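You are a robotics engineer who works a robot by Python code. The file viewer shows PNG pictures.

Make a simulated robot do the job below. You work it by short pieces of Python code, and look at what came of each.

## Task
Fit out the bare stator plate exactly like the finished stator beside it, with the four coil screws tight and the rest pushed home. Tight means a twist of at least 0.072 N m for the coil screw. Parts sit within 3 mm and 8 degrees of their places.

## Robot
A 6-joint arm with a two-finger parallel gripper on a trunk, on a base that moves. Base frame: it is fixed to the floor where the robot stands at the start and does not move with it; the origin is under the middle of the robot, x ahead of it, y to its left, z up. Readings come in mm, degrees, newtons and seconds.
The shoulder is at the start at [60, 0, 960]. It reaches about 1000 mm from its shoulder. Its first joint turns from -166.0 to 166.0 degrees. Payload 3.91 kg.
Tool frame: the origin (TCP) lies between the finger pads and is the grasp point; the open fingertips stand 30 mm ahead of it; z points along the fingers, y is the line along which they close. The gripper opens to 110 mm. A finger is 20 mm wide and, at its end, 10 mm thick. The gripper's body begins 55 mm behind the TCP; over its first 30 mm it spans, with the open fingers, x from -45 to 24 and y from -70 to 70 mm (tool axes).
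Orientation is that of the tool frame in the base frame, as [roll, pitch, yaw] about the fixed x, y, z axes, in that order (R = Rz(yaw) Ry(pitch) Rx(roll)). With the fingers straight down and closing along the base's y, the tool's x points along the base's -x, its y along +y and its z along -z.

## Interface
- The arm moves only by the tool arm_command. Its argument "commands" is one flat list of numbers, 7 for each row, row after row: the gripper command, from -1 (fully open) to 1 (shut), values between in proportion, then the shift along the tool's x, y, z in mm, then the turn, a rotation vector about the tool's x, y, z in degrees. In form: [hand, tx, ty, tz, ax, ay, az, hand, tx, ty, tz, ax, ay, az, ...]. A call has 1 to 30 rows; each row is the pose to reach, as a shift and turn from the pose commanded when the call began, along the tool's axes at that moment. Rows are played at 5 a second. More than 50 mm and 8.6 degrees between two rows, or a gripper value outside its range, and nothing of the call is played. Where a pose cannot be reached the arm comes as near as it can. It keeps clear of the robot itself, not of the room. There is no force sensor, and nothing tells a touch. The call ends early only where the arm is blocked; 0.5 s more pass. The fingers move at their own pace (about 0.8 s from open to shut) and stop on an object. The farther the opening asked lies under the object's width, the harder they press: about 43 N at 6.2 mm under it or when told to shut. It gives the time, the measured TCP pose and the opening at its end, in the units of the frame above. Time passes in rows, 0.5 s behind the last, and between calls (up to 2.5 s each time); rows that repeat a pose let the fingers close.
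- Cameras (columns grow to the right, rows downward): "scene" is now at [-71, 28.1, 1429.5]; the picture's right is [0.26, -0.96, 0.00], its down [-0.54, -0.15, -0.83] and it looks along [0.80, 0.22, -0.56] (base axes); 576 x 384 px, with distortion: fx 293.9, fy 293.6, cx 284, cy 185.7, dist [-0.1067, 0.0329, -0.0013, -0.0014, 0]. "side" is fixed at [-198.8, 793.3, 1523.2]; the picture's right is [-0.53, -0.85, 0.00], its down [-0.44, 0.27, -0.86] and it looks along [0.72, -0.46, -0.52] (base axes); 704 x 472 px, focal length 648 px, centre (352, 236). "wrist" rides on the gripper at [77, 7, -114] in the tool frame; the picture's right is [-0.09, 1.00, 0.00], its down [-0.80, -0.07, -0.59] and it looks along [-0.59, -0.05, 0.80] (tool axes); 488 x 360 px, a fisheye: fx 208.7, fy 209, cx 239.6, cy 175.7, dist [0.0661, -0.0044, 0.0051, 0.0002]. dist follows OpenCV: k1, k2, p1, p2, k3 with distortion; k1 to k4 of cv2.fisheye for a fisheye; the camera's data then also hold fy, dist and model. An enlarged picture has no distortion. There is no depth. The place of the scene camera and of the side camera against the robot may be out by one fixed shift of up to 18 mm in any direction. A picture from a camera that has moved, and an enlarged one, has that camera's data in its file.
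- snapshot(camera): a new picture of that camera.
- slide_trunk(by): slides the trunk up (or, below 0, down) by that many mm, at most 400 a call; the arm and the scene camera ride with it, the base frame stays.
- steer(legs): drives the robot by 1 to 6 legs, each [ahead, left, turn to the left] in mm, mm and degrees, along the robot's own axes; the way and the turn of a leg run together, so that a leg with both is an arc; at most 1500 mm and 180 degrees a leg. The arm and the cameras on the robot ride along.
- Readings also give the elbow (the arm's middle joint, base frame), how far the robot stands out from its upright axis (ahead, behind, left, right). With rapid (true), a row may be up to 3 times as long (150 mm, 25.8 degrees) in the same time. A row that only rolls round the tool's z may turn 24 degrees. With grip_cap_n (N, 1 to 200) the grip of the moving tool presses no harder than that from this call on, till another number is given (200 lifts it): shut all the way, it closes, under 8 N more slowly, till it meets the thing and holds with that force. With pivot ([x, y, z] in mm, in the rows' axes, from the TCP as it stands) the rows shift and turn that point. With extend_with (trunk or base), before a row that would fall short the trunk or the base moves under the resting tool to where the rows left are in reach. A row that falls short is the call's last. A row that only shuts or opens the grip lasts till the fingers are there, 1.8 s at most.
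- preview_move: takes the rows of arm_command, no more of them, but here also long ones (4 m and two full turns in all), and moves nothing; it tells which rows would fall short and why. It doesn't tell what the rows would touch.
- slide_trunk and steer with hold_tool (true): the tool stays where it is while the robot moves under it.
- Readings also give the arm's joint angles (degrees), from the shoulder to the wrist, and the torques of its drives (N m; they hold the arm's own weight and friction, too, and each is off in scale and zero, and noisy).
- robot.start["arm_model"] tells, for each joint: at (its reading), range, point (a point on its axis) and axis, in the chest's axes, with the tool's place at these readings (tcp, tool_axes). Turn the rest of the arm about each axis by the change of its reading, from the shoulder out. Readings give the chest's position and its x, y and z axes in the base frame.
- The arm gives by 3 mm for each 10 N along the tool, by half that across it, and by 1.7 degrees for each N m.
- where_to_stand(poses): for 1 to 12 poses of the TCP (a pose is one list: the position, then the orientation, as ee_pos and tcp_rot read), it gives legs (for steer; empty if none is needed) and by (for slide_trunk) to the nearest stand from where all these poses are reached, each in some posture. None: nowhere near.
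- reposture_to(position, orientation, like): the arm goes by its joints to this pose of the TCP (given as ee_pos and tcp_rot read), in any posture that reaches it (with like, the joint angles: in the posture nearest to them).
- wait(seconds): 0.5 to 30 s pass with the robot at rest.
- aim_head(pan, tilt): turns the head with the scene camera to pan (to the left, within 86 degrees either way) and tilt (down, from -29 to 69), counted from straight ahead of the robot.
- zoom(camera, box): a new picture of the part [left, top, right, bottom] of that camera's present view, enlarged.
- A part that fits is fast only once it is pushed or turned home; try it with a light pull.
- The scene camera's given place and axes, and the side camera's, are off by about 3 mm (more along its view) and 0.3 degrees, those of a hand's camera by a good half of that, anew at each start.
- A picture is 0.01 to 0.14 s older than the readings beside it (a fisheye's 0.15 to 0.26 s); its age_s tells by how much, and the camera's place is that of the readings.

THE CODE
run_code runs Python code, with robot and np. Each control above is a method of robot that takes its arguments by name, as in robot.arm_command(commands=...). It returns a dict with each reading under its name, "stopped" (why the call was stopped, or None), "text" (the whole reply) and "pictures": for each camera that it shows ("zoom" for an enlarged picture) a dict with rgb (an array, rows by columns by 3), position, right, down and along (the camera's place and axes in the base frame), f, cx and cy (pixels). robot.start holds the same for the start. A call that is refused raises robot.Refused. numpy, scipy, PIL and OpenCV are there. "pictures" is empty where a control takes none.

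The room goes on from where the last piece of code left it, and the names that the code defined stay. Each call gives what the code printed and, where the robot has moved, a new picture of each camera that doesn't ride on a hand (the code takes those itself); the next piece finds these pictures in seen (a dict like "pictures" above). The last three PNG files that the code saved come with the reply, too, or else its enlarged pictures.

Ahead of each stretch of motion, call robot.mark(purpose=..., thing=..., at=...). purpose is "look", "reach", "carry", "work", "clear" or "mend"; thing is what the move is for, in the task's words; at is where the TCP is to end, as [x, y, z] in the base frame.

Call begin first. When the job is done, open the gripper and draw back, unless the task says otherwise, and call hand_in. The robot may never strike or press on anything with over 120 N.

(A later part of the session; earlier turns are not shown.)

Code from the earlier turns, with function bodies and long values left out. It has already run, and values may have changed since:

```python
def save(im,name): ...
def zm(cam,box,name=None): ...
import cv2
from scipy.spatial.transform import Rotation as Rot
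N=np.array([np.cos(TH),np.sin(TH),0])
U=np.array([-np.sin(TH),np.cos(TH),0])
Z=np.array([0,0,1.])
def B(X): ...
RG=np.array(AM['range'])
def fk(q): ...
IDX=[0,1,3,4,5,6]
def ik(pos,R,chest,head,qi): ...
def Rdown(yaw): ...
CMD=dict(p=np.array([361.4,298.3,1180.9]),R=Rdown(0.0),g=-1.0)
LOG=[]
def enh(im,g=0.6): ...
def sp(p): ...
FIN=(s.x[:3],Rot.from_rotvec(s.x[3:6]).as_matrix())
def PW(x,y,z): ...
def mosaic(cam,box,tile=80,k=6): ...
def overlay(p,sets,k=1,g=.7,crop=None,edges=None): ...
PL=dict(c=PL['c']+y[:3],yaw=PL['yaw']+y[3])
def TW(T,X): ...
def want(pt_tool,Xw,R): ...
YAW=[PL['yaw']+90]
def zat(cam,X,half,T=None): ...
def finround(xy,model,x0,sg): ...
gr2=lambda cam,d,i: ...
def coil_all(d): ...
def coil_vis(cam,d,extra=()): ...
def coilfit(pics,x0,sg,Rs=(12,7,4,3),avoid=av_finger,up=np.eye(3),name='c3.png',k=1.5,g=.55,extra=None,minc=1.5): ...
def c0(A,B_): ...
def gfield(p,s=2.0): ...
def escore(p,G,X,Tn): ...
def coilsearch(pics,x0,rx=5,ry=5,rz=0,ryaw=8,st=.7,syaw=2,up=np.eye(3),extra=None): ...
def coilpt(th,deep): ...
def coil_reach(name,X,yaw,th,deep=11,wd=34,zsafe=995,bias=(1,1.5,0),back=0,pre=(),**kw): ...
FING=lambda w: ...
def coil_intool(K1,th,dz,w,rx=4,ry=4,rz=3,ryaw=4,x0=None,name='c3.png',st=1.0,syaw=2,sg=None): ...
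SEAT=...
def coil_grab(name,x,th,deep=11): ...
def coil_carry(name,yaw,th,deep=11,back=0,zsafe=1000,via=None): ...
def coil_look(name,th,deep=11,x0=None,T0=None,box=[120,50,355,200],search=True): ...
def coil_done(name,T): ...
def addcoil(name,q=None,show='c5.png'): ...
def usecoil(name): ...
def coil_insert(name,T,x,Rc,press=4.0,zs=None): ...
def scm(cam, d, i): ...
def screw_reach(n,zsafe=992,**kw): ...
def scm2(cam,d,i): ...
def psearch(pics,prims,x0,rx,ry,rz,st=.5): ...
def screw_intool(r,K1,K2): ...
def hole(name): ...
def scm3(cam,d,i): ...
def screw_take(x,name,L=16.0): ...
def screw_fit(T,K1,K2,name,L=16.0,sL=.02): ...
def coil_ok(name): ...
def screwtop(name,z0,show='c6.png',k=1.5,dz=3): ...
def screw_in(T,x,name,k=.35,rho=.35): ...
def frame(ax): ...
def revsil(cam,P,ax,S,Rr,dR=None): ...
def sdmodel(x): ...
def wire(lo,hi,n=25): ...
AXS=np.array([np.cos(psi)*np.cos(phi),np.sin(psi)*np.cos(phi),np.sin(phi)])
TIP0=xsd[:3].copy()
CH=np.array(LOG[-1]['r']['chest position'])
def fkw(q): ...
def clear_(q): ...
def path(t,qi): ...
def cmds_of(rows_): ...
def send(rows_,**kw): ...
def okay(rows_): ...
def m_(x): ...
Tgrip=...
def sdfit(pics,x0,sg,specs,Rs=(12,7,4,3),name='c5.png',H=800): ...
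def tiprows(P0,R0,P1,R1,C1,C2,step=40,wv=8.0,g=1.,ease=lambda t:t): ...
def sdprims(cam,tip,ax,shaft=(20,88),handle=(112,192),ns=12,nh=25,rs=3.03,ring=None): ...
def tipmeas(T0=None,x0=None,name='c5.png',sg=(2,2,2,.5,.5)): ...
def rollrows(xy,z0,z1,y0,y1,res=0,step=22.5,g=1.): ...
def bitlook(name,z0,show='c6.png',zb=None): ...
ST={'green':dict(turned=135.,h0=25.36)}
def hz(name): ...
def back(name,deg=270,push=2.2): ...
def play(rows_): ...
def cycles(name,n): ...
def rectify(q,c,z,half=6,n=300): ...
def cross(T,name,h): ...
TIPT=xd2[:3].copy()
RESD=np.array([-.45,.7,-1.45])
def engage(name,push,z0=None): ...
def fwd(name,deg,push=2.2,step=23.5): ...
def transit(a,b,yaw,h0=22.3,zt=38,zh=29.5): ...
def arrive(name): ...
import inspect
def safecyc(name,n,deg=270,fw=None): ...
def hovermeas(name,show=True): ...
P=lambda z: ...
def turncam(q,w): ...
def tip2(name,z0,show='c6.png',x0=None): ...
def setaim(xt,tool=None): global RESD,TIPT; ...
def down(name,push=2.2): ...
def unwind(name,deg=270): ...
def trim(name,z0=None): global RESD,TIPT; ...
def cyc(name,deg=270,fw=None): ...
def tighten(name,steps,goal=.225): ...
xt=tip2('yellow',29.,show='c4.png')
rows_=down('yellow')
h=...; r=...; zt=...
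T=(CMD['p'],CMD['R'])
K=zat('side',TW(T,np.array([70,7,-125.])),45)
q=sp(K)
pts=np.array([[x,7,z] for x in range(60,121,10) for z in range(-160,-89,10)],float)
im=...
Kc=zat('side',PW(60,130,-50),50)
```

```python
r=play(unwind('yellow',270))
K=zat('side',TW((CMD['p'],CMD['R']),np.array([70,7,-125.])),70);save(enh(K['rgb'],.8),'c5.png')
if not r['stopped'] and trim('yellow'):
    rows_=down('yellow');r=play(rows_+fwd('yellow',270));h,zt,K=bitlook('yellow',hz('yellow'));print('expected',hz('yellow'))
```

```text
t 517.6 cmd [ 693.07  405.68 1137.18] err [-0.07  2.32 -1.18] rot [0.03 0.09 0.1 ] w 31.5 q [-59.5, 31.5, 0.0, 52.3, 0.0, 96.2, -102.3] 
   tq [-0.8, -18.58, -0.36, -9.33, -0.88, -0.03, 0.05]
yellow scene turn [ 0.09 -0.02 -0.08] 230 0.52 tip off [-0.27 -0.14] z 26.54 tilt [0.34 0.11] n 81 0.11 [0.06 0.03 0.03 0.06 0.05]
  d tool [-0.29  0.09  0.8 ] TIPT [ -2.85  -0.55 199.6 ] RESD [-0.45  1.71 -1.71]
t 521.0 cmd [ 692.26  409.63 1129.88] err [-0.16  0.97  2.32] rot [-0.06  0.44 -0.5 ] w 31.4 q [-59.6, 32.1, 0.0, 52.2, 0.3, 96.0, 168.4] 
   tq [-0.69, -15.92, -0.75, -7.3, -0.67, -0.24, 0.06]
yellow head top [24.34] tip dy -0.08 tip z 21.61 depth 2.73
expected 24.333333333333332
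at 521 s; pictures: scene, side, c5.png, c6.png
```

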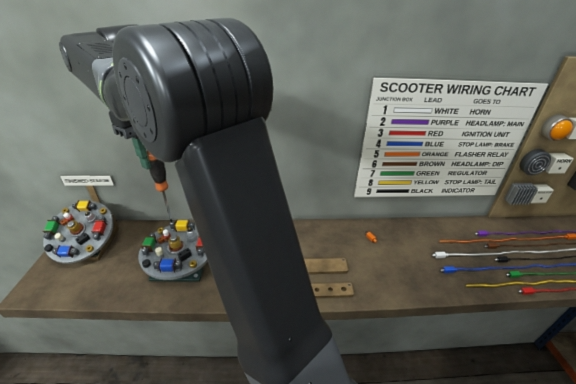

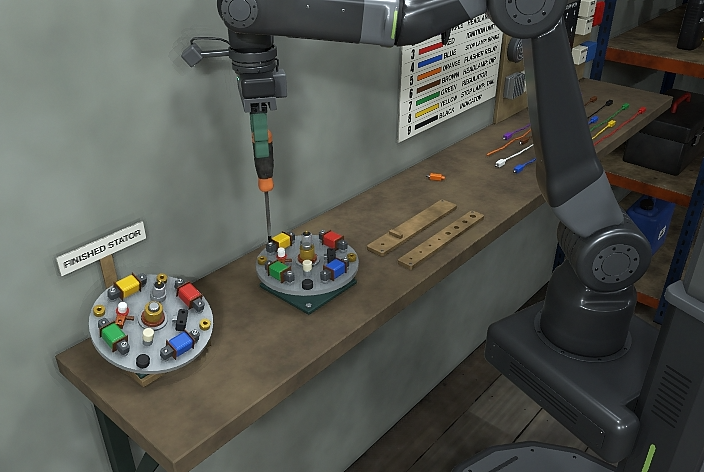

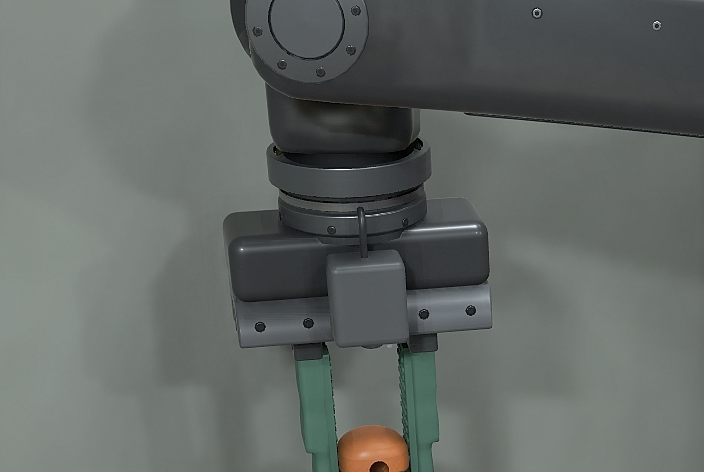

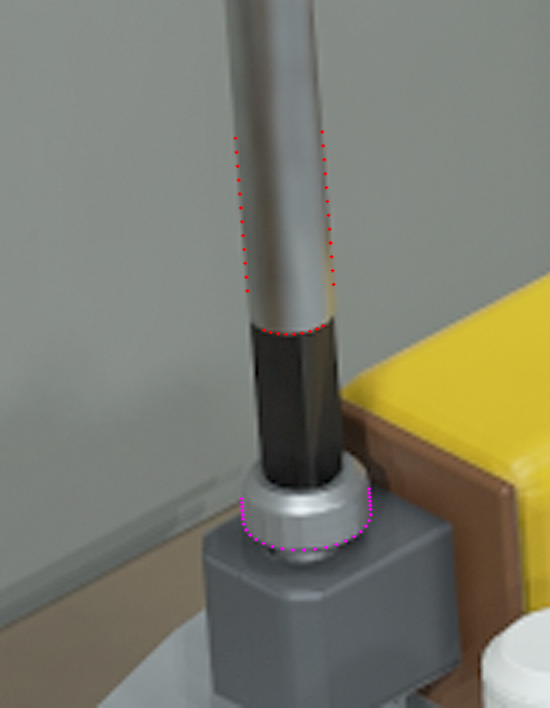

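```python
ok=True
for i in range(3):
    ok=cyc('yellow')
    if not ok: break
if ok: ok=cyc('yellow',270,fw=135)
print(ok,ST)
```

```text
t 524.1 cmd [ 693.37  405.67 1137.38] err [-1.37  2.13 -1.38] rot [-0.28  0.1  -0.3 ] w 31.4 q [-59.5, 31.6, 0.0, 52.1, 0.0, 96.5, -102.0] 
   tq [-0.86, -18.97, -0.45, -8.92, -0.94, -0.16, 0.1]
yellow scene turn [ 0.08 -0.03 -0.06] 228 0.53 tip off [-0.9  -0.57] z 27.22 tilt [ 0.32 -0.19] n 81 0.12 [0.05 0.03 0.03 0.06 0.05]
  d tool [-0.99  0.41 -0.49] TIPT [ -3.54  -0.55 199.6 ] RESD [-0.86  1.42 -1.22]
t 527.6 cmd [ 692.89  410.58 1128.79] err [0.01 2.02 0.41] rot [ 0.09 -0.03  0.2 ] w 31.3 q [-59.7, 32.1, 0.0, 52.2, 0.1, 95.6, 167.9] 
   tq [-0.74, -16.19, -0.18, -7.61, -0.62, 0.01, 0.12]
yellow head top [23.73] tip dy -0.1 tip z 20.98 depth 2.75
expected 23.73 turned 750.0
t 531.0 cmd [ 694.44  405.75 1136.29] err [ 1.46  2.05 -0.49] rot [-0.25  0.19 -0.1 ] w 31.3 q [-59.3, 31.8, 0.0, 51.8, 0.0, 96.5, -102.3] 
   tq [-0.45, -18.32, -0.5, -9.19, -0.91, 0.01, 0.02]
yellow scene turn [ 0.08 -0.03 -0.07] 228 0.58 tip off [-0.65  0.95] z 26.55 tilt [-0.28 -0.08] n 81 0.11 [0.05 0.03 0.03 0.06 0.05]
  d tool [-0.48 -1.05 -0.42] TIPT [ -3.88  -0.55 199.6 ] RESD [-0.67  2.46 -0.8 ]
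t 534.4 cmd [ 692.8   409.85 1127.77] err [-0.5   2.25  2.33] rot [-0.06  0.13 -0.  ] w 31.2 q [-59.8, 32.1, 0.0, 52.4, 0.1, 95.6, 168.1] 
   tq [-0.34, -15.02, -0.72, -7.3, -0.69, -0.25, 0.07]
yellow head top [22.49] tip dy -0.1 tip z 20.34 depth 2.15
expected 23.13 turned 1020.0
CHECK
False {'green': {'turned': 1452.0, 'h0': 25.416666666666668}, 'blue': {'turned': 1471.0, 'h0': 25.4}, 'red': {'turned': 1470.0, 'h0': 25.4}, 'yellow': {'turned': 1020.0, 'h0': 25.4}}
at 534 s; pictures: scene, side, c6.png
```

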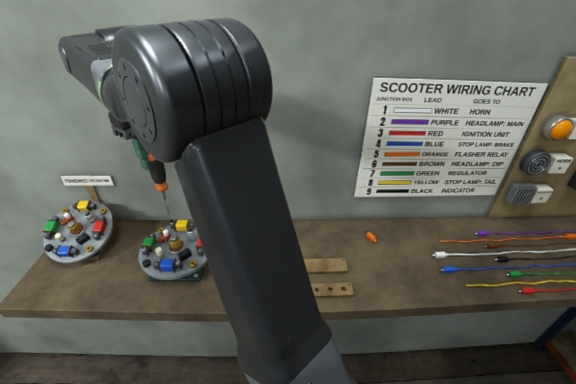

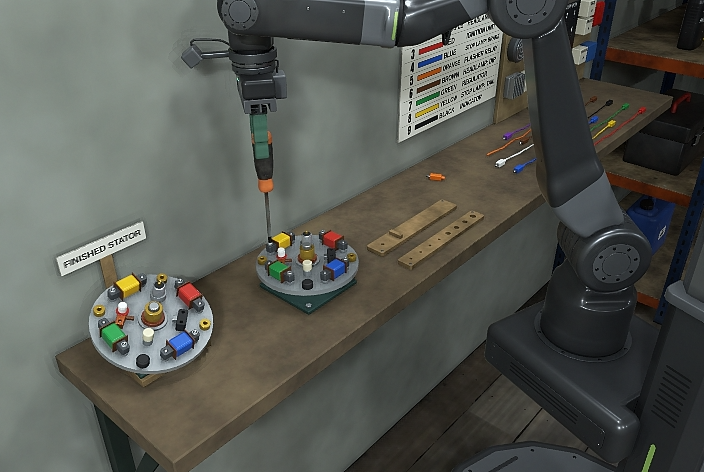

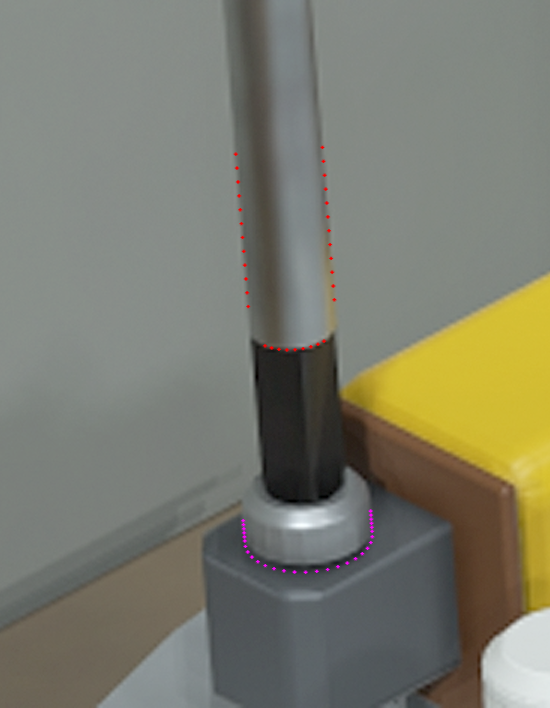

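```python
M=mosaic('wrist',[150,60,330,240]);Ks=zat('side',CMD['p']+[0,0,-25],45);Kc=zat('scene',CMD['p']+[0,0,-25],40)
a=cv2.resize(enh(M['rgb'],.7),(700,700));b=cv2.resize(enh(Ks['rgb'],.7)[:,116:588],(700,700));c=cv2.resize(enh(Kc['rgb'],.7)[:,96:480],(700,700))
save(np.hstack([a,b,c]),'c3.png')
```

```text
at 534 s; pictures: none, as the robot has not moved
```

View /workdir/runs/start0/c3.png

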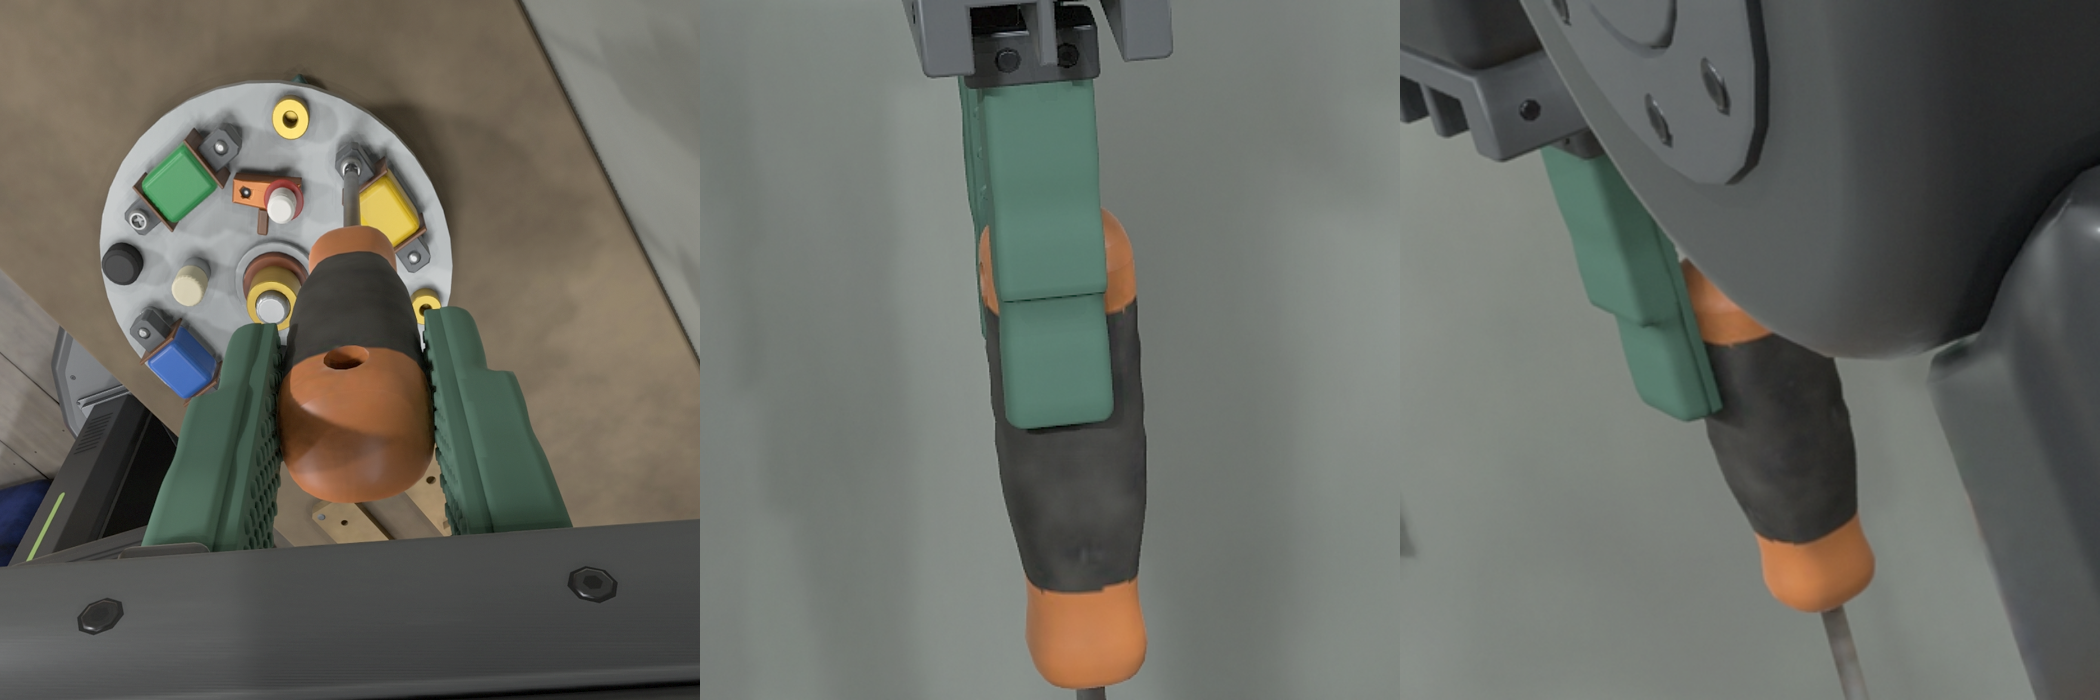

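```python
def cyc(name,deg=270,fw=None,push=2.2):
    r=play(unwind(name,deg))
    if r['stopped'] or not trim(name): return False
    rows_=down(name,push);r=play(rows_+fwd(name,fw or deg,push=push));h,zt,K=bitlook(name,max(hz(name),22.25));print('expected',round(hz(name),2),'turned',ST[name]['turned'])
    if r['stopped'] or abs(zt+2.78-max(hz(name),22.25))>.25: print('CHECK');return False
    return True
ok=cyc('yellow')
if ok: ok=cyc('yellow',270,fw=135,push=3.5)
print(ok,ST)
```

```text
t 538.3 cmd [ 694.55  404.6  1135.27] err [-0.75  0.9  -0.57] rot [ 0.1   0.28 -0.3 ] w 31.1 q [-59.2, 31.3, 0.0, 52.6, 0.2, 96.0, -102.1] 
   tq [-0.9, -18.23, -0.34, -9.39, -0.84, 0.01, 0.1]
yellow scene turn [ 0.09 -0.03 -0.08] 244 0.55 tip off [-0.42 -0.73] z 25.58 tilt [-0.1   0.14] n 81 0.13 [0.06 0.03 0.03 0.06 0.05]
  d tool [-0.54  0.64 -0.05] TIPT [ -4.25  -0.55 199.6 ] RESD [-1.02  1.9  -0.75]
t 541.8 cmd [ 693.27  410.77 1127.12] err [-1.57  1.33  1.08] rot [-0.13 -0.06  0.2 ] w 31.1 q [-59.8, 32.1, 0.0, 52.5, 0.0, 95.4, 168.0] 
   tq [-0.6, -15.67, -0.56, -6.58, -0.61, -0.18, 0.03]
yellow head top [22.54] tip dy -0.1 tip z 19.73 depth 2.81
expected 22.53 turned 1290.0
t 545.0 cmd [ 695.27  405.04 1134.62] err [-0.67  1.36 -1.02] rot [ 0.06 -0.13 -0.1 ] w 31.1 q [-59.3, 31.3, 0.0, 52.9, -0.1, 95.5, -102.3] 
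   tq [-0.46, -18.4, -0.39, -9.34, -0.98, -0.03, 0.06]
yellow scene turn [ 0.09 -0.04 -0.08] 231 0.55 tip off [0.75 0.16] z 24.13 tilt [0.09 0.13] n 81 0.12 [0.06 0.03 0.03 0.07 0.05]
  d tool [ 0.76 -0.03  0.8 ] TIPT [ -3.72  -0.55 199.6 ] RESD [-0.79  1.86 -1.55]
t 547.2 cmd [ 687.61  405.77 1126.49] err [-0.91  1.83  2.51] rot [-0.31 -0.04 -0.1 ] w 31.1 q [-60.1, 31.2, 0.0, 54.0, -0.2, 95.0, 33.4] 
   tq [-0.51, -14.86, -0.68, -6.91, -0.11, -0.69, 0.04]
yellow head top [22.24] tip dy -0.07 tip z 19.39 depth 2.85
expected 22.23 turned 1425.0
True {'green': {'turned': 1452.0, 'h0': 25.416666666666668}, 'blue': {'turned': 1471.0, 'h0': 25.4}, 'red': {'turned': 1470.0, 'h0': 25.4}, 'yellow': {'turned': 1425.0, 'h0': 25.4}}
at 547 s; pictures: scene, side, c6.png
```

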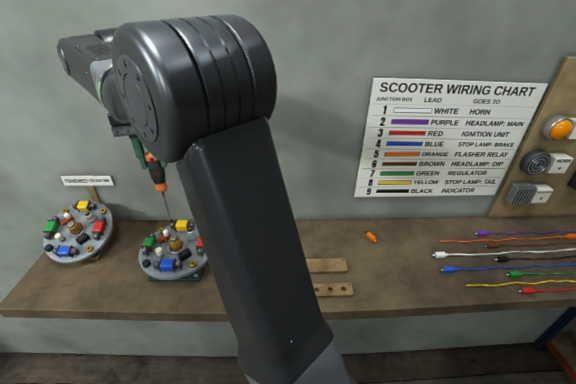

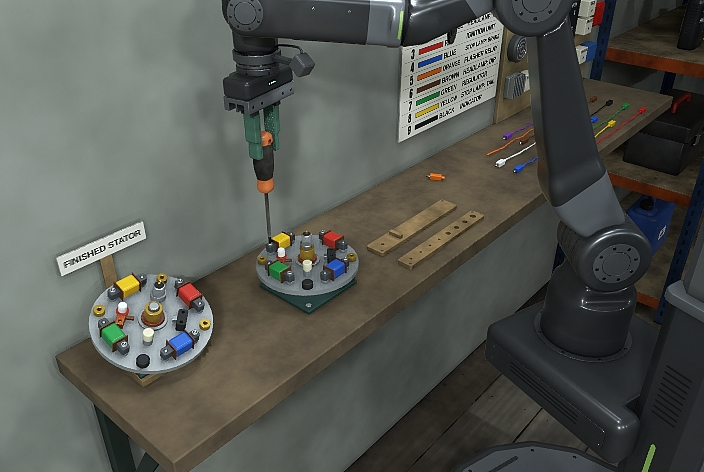

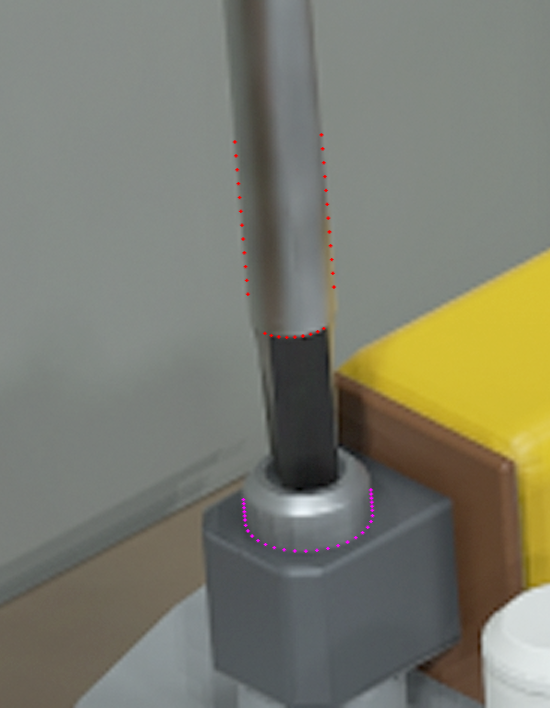

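```python
print(ST,YAW,CMD['p'],LOG[-1]['r']['clock'],LOG[-1]['r']['joint angles'],TIPT,RESD)
h,zt,K=bitlook('yellow',22.25)
```

```text
{'green': {'turned': 1452.0, 'h0': 25.416666666666668}, 'blue': {'turned': 1471.0, 'h0': 25.4}, 'red': {'turned': 1470.0, 'h0': 25.4}, 'yellow': {'turned': 1425.0, 'h0': 25.4}} [26.599999999999994] [ 687.61  405.77 1126.49] 547.2 [-60.1, 31.2, 0.0, 54.0, -0.2, 95.0, 33.4] [ -3.72  -0.55 199.6 ] [-0.79  1.86 -1.55]
yellow head top [22.24] tip dy -0.07 tip z 19.39 depth 2.85
at 547 s; pictures: c6.png
```

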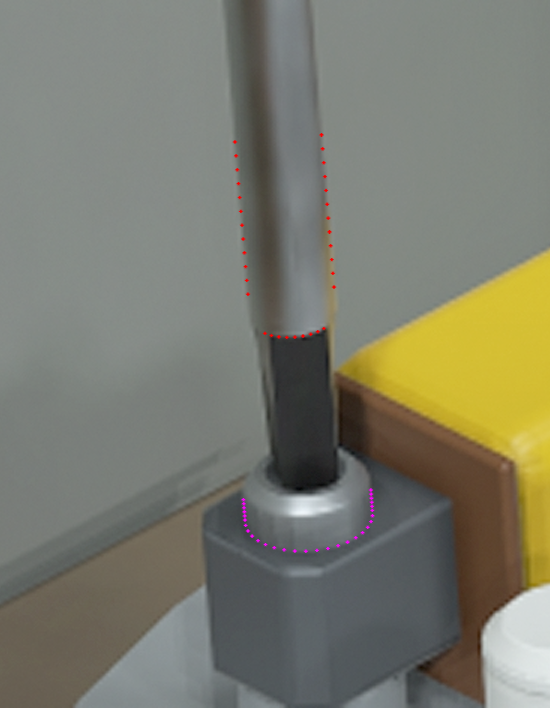

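```python
robot.mark(purpose='work',thing='coil screw',at=list(CMD['p']))
t=tighten('yellow',[23,14,8],goal=.235);h,zt,K=bitlook('yellow',22.25)
```

```text
t 548.2 cmd [ 687.43  407.26 1124.99] err [-0.63  1.14  4.31] rot [-0.19 -0.11  0.2 ] w 31.1 q [-60.2, 31.2, 0.0, 53.9, -0.2, 95.0, 56.3] 
   tq [-0.44, -14.13, -0.43, -5.87, -0.24, -0.2, 0.16]
  turned 1448.0 tq 0.16 0.12 mean 0.14
t 549.4 cmd [ 687.62  408.16 1124.99] err [0.18 1.84 2.91] rot [-0.08  0.12  0.5 ] w 31.1 q [-60.1, 31.4, 0.0, 53.7, 0.0, 95.0, 70.0] 
   tq [-1.42, -13.59, -0.51, -6.22, -0.31, -0.34, 0.29]
  turned 1462.0 tq 0.29 0.26 mean 0.275
yellow head top [22.21] tip dy -0.02 tip z 19.37 depth 2.85
at 550 s; pictures: scene, side, c6.png
```

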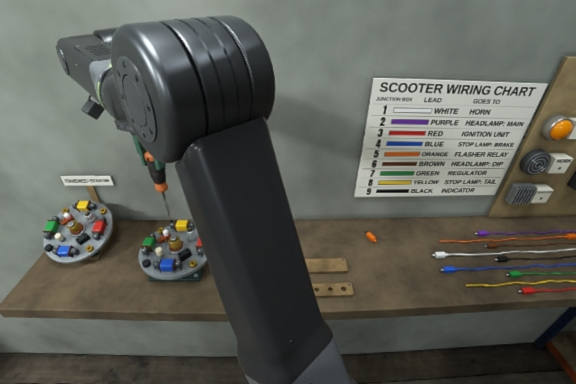

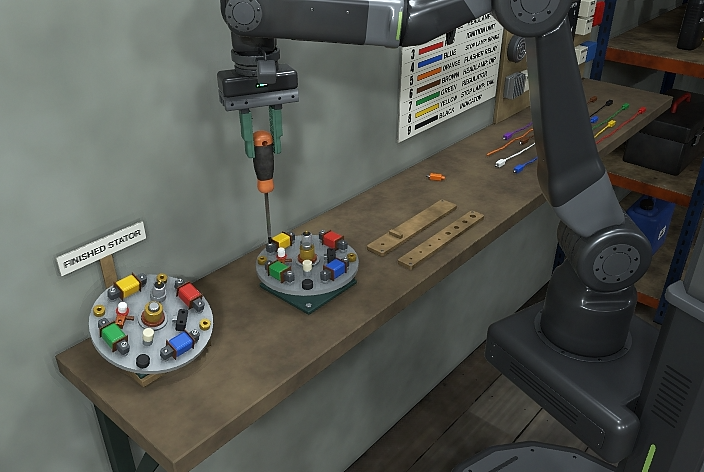

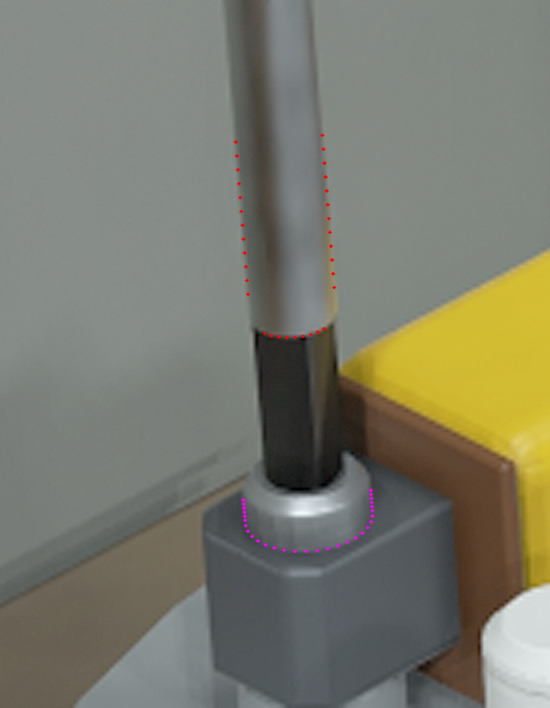

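```python
Ka=zm('side',[80,262,228,388]);Kb=zm('side',[246,218,370,322]);Kc=zm('side',[360,160,500,275])
save(enh(Ka['rgb'],.8),'c3.png');save(enh(Kb['rgb'],.8),'c4.png');save(enh(Kc['rgb'],.8),'c5.png')
print(Tgrip,TIP0,AXS); print(CH)
```

```text
(array([517.9 , 472.78, 881.48]), array([[ 0.08,  0.35,  0.93],
       [ 0.03, -0.94,  0.35],
       [ 1.  ,  0.  , -0.08]])) [702.88 543.19 864.74] [ 0.93  0.35 -0.06]
[298.5 -29.3 960.1]
at 550 s; pictures: c3.png, c4.png, c5.png
```

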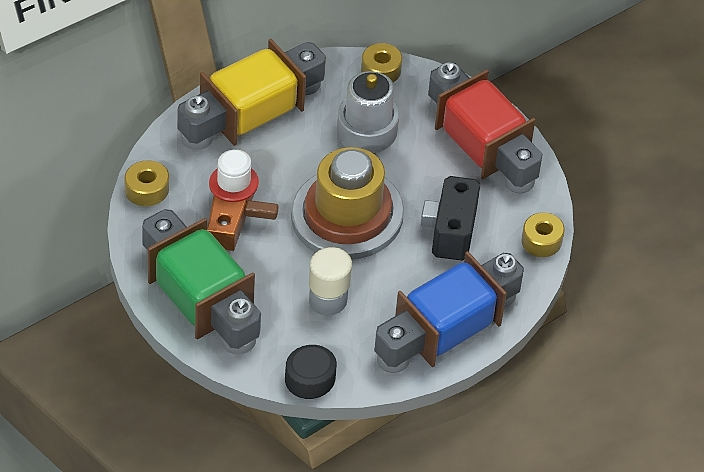

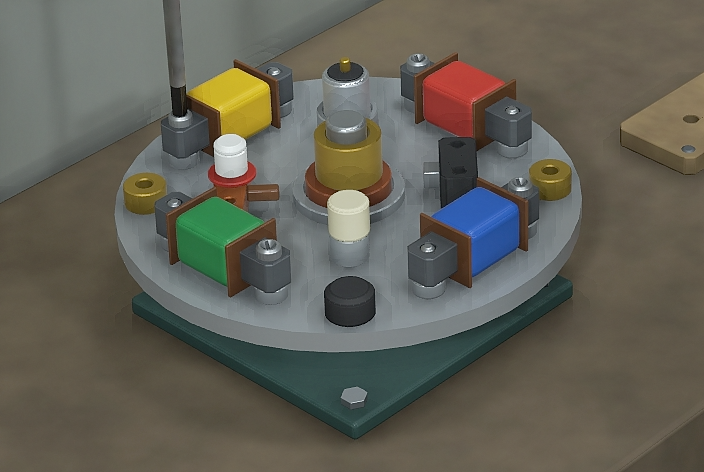

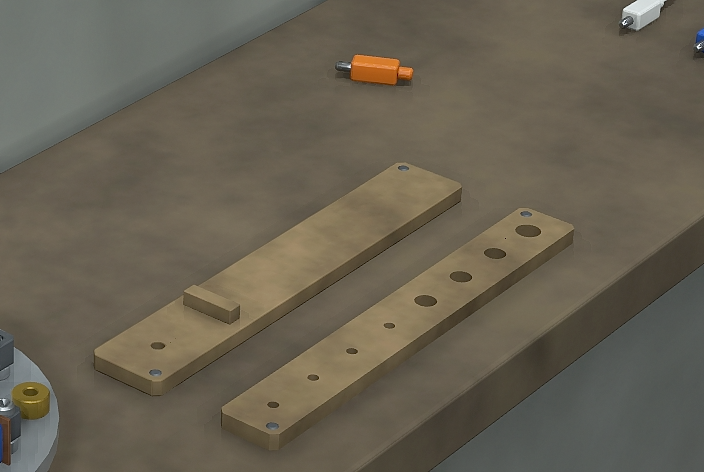

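```python
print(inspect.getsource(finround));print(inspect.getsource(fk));print(IDX,RG)
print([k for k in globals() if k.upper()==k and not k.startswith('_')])
for k in ['P0','P1','C1','C2','FIN','FS']:
    if k in globals(): print(k,globals()[k])
i0=[i for i,l in enumerate(LOG) if np.linalg.norm(l['p']-Tgrip[0])<80]
for i in i0: l=LOG[i];print(i,l['r']['clock'],l['p'].round(1),l['e'].round(1),l['r']['gripper_width'],l['r']['joint angles'],l['r'].get('chest'))
```

```text
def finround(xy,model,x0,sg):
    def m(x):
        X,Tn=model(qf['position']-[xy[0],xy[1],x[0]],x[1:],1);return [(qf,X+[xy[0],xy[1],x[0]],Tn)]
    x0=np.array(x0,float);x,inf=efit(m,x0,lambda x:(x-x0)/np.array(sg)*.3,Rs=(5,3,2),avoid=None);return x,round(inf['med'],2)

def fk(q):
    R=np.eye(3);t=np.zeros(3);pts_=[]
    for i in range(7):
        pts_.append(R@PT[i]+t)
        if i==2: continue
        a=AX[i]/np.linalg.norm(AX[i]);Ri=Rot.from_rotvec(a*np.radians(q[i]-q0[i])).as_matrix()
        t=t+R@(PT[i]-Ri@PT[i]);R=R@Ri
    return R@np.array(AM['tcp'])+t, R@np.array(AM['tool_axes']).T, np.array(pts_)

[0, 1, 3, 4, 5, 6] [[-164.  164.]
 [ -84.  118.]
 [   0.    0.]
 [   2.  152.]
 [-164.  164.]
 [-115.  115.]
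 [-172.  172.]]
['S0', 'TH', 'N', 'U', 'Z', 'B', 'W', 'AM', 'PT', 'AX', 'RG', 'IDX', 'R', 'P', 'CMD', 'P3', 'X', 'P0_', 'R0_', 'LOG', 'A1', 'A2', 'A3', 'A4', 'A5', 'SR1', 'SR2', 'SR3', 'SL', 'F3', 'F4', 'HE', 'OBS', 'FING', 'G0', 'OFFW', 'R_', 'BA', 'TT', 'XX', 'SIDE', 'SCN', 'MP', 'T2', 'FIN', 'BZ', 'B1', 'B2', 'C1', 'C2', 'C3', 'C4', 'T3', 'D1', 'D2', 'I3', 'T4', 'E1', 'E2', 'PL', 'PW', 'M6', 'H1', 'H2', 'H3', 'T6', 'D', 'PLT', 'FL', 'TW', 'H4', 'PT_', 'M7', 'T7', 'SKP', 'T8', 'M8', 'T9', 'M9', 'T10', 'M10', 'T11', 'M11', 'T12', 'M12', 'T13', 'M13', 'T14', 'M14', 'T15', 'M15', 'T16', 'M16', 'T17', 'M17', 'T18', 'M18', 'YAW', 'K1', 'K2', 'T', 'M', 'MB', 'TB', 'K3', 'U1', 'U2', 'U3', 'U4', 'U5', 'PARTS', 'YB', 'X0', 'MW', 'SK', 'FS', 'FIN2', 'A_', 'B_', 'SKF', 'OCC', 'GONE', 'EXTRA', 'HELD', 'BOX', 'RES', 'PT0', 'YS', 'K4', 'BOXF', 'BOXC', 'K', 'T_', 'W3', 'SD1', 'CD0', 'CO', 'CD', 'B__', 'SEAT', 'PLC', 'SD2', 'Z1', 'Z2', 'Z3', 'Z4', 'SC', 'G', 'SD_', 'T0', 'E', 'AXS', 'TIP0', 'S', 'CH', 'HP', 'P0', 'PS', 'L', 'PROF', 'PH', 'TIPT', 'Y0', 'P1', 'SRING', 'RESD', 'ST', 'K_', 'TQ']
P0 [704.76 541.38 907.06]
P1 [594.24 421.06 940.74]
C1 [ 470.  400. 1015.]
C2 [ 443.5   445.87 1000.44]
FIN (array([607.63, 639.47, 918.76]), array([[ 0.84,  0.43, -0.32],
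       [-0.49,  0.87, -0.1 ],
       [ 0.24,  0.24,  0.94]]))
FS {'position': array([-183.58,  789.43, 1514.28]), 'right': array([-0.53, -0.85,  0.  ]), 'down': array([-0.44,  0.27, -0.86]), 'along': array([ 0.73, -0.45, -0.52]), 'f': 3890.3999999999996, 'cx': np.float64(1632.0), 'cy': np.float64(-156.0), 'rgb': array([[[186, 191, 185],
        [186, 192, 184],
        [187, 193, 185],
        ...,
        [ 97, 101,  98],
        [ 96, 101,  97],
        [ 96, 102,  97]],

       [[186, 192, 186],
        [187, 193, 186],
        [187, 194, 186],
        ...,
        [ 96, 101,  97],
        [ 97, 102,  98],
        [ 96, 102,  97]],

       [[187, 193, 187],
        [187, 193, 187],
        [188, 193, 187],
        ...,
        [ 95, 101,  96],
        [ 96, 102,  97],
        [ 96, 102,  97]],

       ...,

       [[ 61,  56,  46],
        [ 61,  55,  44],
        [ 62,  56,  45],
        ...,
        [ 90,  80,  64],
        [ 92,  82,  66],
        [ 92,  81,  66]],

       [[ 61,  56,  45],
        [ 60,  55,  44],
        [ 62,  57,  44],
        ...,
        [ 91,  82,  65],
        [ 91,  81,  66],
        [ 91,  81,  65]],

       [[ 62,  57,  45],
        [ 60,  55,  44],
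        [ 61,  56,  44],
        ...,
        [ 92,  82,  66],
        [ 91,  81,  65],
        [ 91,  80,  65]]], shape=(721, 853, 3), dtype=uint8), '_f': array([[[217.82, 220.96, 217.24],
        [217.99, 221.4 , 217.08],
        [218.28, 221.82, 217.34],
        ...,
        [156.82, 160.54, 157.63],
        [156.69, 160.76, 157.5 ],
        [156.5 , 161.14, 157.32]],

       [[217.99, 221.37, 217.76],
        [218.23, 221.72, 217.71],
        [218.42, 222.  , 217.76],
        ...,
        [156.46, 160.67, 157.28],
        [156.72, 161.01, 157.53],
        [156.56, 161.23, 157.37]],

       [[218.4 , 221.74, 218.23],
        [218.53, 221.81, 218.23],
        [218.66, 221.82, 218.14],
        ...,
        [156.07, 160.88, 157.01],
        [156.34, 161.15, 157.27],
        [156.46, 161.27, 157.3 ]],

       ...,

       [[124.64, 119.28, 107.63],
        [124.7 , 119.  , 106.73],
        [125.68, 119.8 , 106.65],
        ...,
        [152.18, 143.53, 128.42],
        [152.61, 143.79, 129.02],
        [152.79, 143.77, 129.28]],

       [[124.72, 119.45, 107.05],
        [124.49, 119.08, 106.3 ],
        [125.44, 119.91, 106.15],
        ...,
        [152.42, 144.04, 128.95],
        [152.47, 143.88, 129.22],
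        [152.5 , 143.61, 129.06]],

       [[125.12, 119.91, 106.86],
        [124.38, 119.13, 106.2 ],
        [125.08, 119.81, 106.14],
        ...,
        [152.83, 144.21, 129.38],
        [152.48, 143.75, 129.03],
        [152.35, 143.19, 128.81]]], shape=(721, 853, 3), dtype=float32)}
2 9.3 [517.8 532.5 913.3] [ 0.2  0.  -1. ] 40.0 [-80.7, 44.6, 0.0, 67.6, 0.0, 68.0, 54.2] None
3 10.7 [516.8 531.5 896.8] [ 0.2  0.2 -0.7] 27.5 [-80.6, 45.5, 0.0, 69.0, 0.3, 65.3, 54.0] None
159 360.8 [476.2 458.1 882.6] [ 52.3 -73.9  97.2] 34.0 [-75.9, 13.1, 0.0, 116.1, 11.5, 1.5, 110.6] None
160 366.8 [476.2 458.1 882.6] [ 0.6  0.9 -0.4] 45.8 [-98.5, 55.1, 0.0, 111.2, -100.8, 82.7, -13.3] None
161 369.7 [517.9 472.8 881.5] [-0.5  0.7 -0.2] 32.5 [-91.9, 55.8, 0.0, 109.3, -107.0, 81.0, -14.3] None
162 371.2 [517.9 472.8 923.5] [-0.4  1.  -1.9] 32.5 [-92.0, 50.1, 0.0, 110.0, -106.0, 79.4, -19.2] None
at 550 s; pictures: none, as the robot has not moved
```

```python
Rc=Rot.from_euler('z',.2,degrees=True).as_matrix()
def FKw(q):
    p,R,pts=fk(q);return Rc@p+CH,Rc@R,pts@Rc.T+CH
qn=np.array(LOG[-1]['r']['joint angles'])
Ra=CMD['R'];Pa=PW(*SEAT['yellow'][1],34)
# the driver's axis in the tool frame now, and the pose that lays it as it lay
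axt=np.array([np.sin(np.radians(-.2)),0,1.]);print('tip in tool at pick-up',Tgrip[1].T@(TIP0-Tgrip[0]),'axis',Tgrip[1].T@AXS)
Rb=Tgrip[1];pb=Tgrip[0]+[0,0,40];Pb=pb+Rb@TIPT
qa,e=ik(want(TIPT,Pa,Ra),Ra,CH,.2,qn);qb,e2=ik(pb,Rb,CH,.2,[-92,50,0,110,-106,79,-19]);print(qa.round(1),e,qb.round(1),e2)
for t in np.linspace(0,1,11):
    p,R,pts=FKw(qa+(qb-qa)*t);print(round(t,1),'tcp',B(p).round(),'tip',B(p+R@TIPT).round(),'cam',B(p+R@[90,7,-120]).round(),'wrist',B(pts[5]).round(),'ax',B(R[:,2]).round(2))
```

```text
tip in tool at pick-up [ -0.74  -0.94 198.63] axis [ 0.02 -0.    1.  ]
[-59.9  31.4   0.   51.6  -0.   97.1  70.5] 5.560646368709827e-13 [ -91.7   50.4    0.   110.1 -106.2   79.5  -18.8] 7.217631257082634e-13
0.0 tcp [ 774.  201. 1143.] tip [777. 199. 943.] cam [ 697.  247. 1263.] wrist [ 774.  201. 1348.] ax [ 0.  0. -1.]
0.1 tcp [ 774.  191. 1104.] tip [790. 149. 910.] cam [ 681.  244. 1210.] wrist [ 761.  232. 1305.] ax [ 0.06 -0.2  -0.98]
0.2 tcp [ 772.  183. 1075.] tip [806. 106. 894.] cam [ 665.  235. 1167.] wrist [ 741.  261. 1261.] ax [ 0.15 -0.38 -0.91]
0.3 tcp [ 769.  179. 1053.] tip [826.  74. 892.] cam [ 651.  223. 1134.] wrist [ 715.  288. 1218.] ax [ 0.26 -0.53 -0.81]
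0.4 tcp [ 766.  182. 1036.] tip [848.  60. 902.] cam [ 639.  214. 1110.] wrist [ 684.  310. 1174.] ax [ 0.4  -0.62 -0.67]
0.5 tcp [ 759.  193. 1023.] tip [871.  65. 917.] cam [ 629.  210. 1095.] wrist [ 648.  327. 1131.] ax [ 0.54 -0.65 -0.53]
0.6 tcp [ 749.  211. 1010.] tip [889.  91. 933.] cam [ 618.  214. 1084.] wrist [ 607.  337. 1087.] ax [ 0.69 -0.62 -0.38]
0.7 tcp [732. 234. 994.] tip [897. 135. 942.] cam [ 605.  226. 1075.] wrist [ 564.  339. 1046.] ax [ 0.82 -0.51 -0.25]
0.8 tcp [707. 261. 975.] tip [892. 193. 942.] cam [ 586.  247. 1063.] wrist [ 518.  333. 1006.] ax [ 0.92 -0.35 -0.15]
0.9 tcp [673. 287. 951.] tip [870. 259. 929.] cam [ 558.  271. 1045.] wrist [471. 318. 970.] ax [ 0.98 -0.15 -0.09]
1.0 tcp [630. 308. 921.] tip [828. 324. 902.] cam [ 518.  293. 1021.] wrist [426. 293. 938.] ax [ 0.99  0.07 -0.08]
at 550 s; pictures: none, as the robot has not moved
```

```python
from scipy.interpolate import CubicSpline
tk=np.linspace(0,1,11)
tipk=np.array([B(Pa),(778,190,972),(781,176,988),(787,165,997),(796,162,1001),(807,170,1001),(818,190,997),(827,223,987),(831,263,968),(831,302,938),B(Pb)],float)
cs=CubicSpline(tk,tipk,bc_type='natural');Wb=lambda b:b[0]*N+b[1]*U+b[2]*Z
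dRa=Rot.from_matrix(FKw(qa)[1].T@Ra).magnitude();print('dR',np.degrees(dRa))
ts=np.linspace(0,1,301);PSs=[]
for t in ts:
    R=FKw(qa+(qb-qa)*t)[1];Pt=Wb(cs(t));PSs.append((Pt-R@TIPT,R,Pt))
Ls=np.r_[0,np.cumsum([max(np.linalg.norm(b[0]-a[0])/36,np.degrees(Rot.from_matrix(a[1].T@b[1]).magnitude())/8.0,np.linalg.norm(b[2]-a[2])/36) for a,b in zip(PSs,PSs[1:])])]
n=int(np.ceil(Ls[-1]))+2;wts=np.ones(n);wts[0]=.6;wts[-1]=.35;wts[-2]=.7;ss=np.cumsum(wts)/wts.sum()*Ls[-1]
ids=[int(np.argmin(np.abs(Ls-s))) for s in ss];ids[-1]=300
P_=lambda z:want(TIPT,PW(*SEAT['yellow'][1],z),Ra)-RESD
rows_back=[(1.,P_(21.),Ra),(1.,P_(31.),Ra)]+[(1.,PSs[i][0],PSs[i][1]) for i in ids];print(len(rows_back))
def clear(p,R):
    pts=[(TIPT*s+np.array([-3,0,0])*(1-s),3 if s>.48 else 17) for s in np.linspace(0,1,15)]+[((x,y,z),2) for x in(-10,10) for y in(-27,27) for z in(30,0,-50)]+[((x,y,z),2) for x in(-45,24) for y in(-70,0,70) for z in(-55,-110)]+[((88,7,-120),22)]
    o=[]
    for c,r_ in pts:
        X=p+R@np.array(c,float);b=B(X)
        d1=np.hypot(max(np.linalg.norm(X[:2]-PL['c'][:2])-87,0),max(X[2]-PL['c'][2]-38,0))-r_
        f=FIN[1].T@(X-FIN[0]);d2=np.hypot(max(np.hypot(*f[:2])-87,0),max(f[2]-38,0))-r_
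        d3=876-b[0]-r_;d4=np.hypot(max(571-b[0],0),max(b[2]-859.3,0))-r_
        o.append((d1,d2,d3,d4))
    return np.min(o,0)
q=qn
for g,p,R in rows_back:
    q,e=ik(p,R,CH,.2,q);print(q[IDX].round(),round(e,2),'clear',clear(p,R).round())
print(okay(rows_back))
```

```text
dR 3.4984381193534294e-14
30
[-60.  31.  54.  -0.  95.  70.] 0.0 clear [ -3. 157.  28.  70.]
[-60.  31.  52.  -0.  97.  70.] 0.0 clear [ -3. 158.  28.  80.]
[-62.  33.  49.  -3. 100.  69.] 0.0 clear [  1. 157.  34.  89.]
[-65.  35.  45.  -8. 105.  66.] 0.0 clear [ 15. 161.  46. 103.]
[-68.  37.  43. -12. 108.  61.] 0.0 clear [ 25. 166.  59. 113.]
[-70.  38.  41. -17. 111.  57.] 0.0 clear [ 33. 171.  73. 121.]
[-73.  40.  41. -22. 112.  52.] 0.0 clear [ 38. 173.  88. 126.]
[-75.  41.  42. -26. 113.  47.] 0.0 clear [ 42. 172.  90. 130.]
[-77.  41.  44. -30. 113.  42.] 0.0 clear [ 46. 169.  87. 134.]
[-79.  42.  46. -34. 113.  37.] 0.0 clear [ 48. 165.  84. 136.]
[-80.  43.  48. -38. 112.  33.] 0.0 clear [ 50. 161.  81. 138.]
[-82.  43.  52. -41. 111.  29.] 0.0 clear [ 51. 155.  77. 139.]
[-84.  43.  55. -45. 109.  25.] 0.0 clear [ 51. 148.  73. 139.]
[-85.  44.  58. -48. 108.  21.] 0.0 clear [ 51. 140.  69. 139.]
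[-87.  44.  61. -51. 106.  17.] 0.0 clear [ 51. 132.  65. 138.]
[-88.  45.  65. -54. 104.  14.] 0.0 clear [ 51. 119.  61. 137.]
[-89.  45.  68. -57. 102.  10.] 0.0 clear [ 50. 109.  57. 136.]
[-90.  46.  71. -60. 101.   7.] 0.0 clear [ 50. 103.  53. 134.]
[-92.  46.  74. -63.  99.   4.] 0.0 clear [ 50.  95.  50. 130.]
[-93.  47.  78. -66.  97.   1.] 0.0 clear [ 49.  84.  47. 116.]
[-93.  47.  81. -69.  95.  -2.] 0.0 clear [ 48.  74.  45. 102.]
[-94.  48.  84. -73.  93.  -5.] 0.0 clear [44. 62. 43. 87.]
[-95.  48.  88. -76.  91.  -8.] 0.0 clear [41. 51. 42. 74.]
[-95.  49.  91. -80.  89. -10.] 0.0 clear [39. 40. 42. 63.]
[-95.  49.  94. -84.  86. -13.] 0.0 clear [39. 30. 42. 51.]
[-95.  50.  98. -89.  84. -15.] 0.0 clear [41. 25. 42. 41.]
[-95.  50. 102. -94.  83. -16.] 0.0 clear [42. 25. 43. 32.]
[-93.  50. 106. -99.  81. -17.] 0.0 clear [39. 28. 44. 25.]
[ -92.   50.  109. -104.   80.  -18.] 0.0 clear [35. 31. 45. 22.]
[ -92.   50.  110. -106.   80.  -19.] 0.0 clear [33. 33. 45. 20.]
True
at 550 s; pictures: scene, side
```

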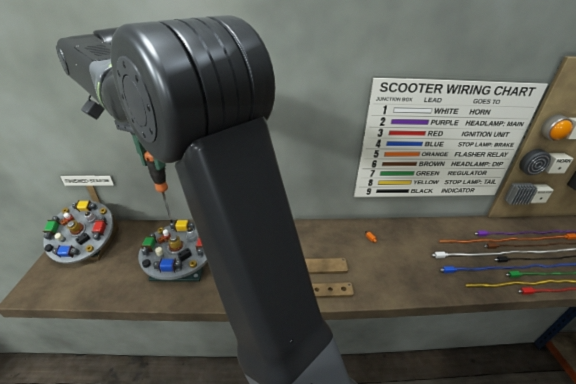

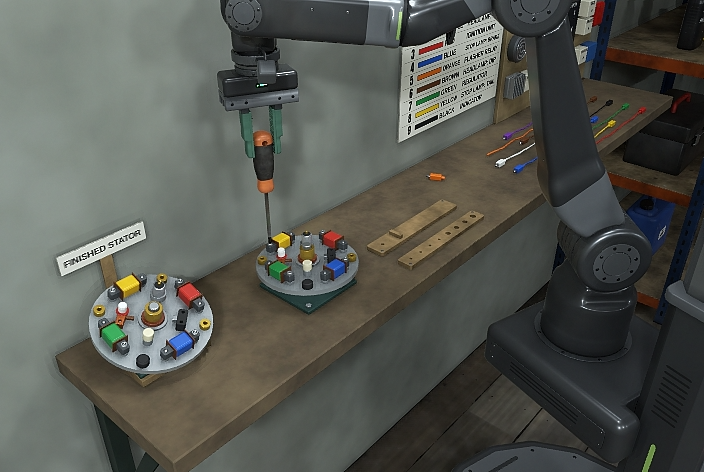

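```python
tipk[2:6]+=np.array([[0,-4,-5],[0,-8,-8],[0,-8,-8],[0,-4,-5]]);cs=CubicSpline(tk,tipk,bc_type='natural')
rows_back=rows_back[:2]+[(1.,Wb(cs(ts[i]))-PSs[i][1]@TIPT,PSs[i][1]) for i in ids]
q=qn;Q=[];Cl=[]
for g,p,R in rows_back: q,e=ik(p,R,CH,.2,q);Q.append(q);Cl.append(clear(p,R))
print(np.max(Q,0).round(),np.min(Cl[4:],0).round())
if okay(rows_back) and np.min(Cl[4:])>15:
    robot.mark(purpose='carry',thing='screwdriver',at=list(Tgrip[0]+[0,0,3]))
    r=send(rows_back)
    T=(CMD['p'],CMD['R']);Ks=zat('side',TW(T,np.array([0,0,70.])),90);save(enh(Ks['rgb'],.8),'c4.png')
    M=mosaic('wrist',[150,60,330,240]);save(enh(M['rgb'],.7),'c5.png')
```

```text
[-60.  50.   0. 110.  -0. 111.  70.] [25. 25. 42. 20.]
t 557.0 cmd [517.9  472.78 921.48] err [-1.4   1.52  0.22] rot [0.02 0.2  0.03] w 31.1 q [-92.1, 50.2, 0.0, 109.9, -105.8, 79.3, -19.0]
at 557 s; pictures: scene, side, c4.png, c5.png
```

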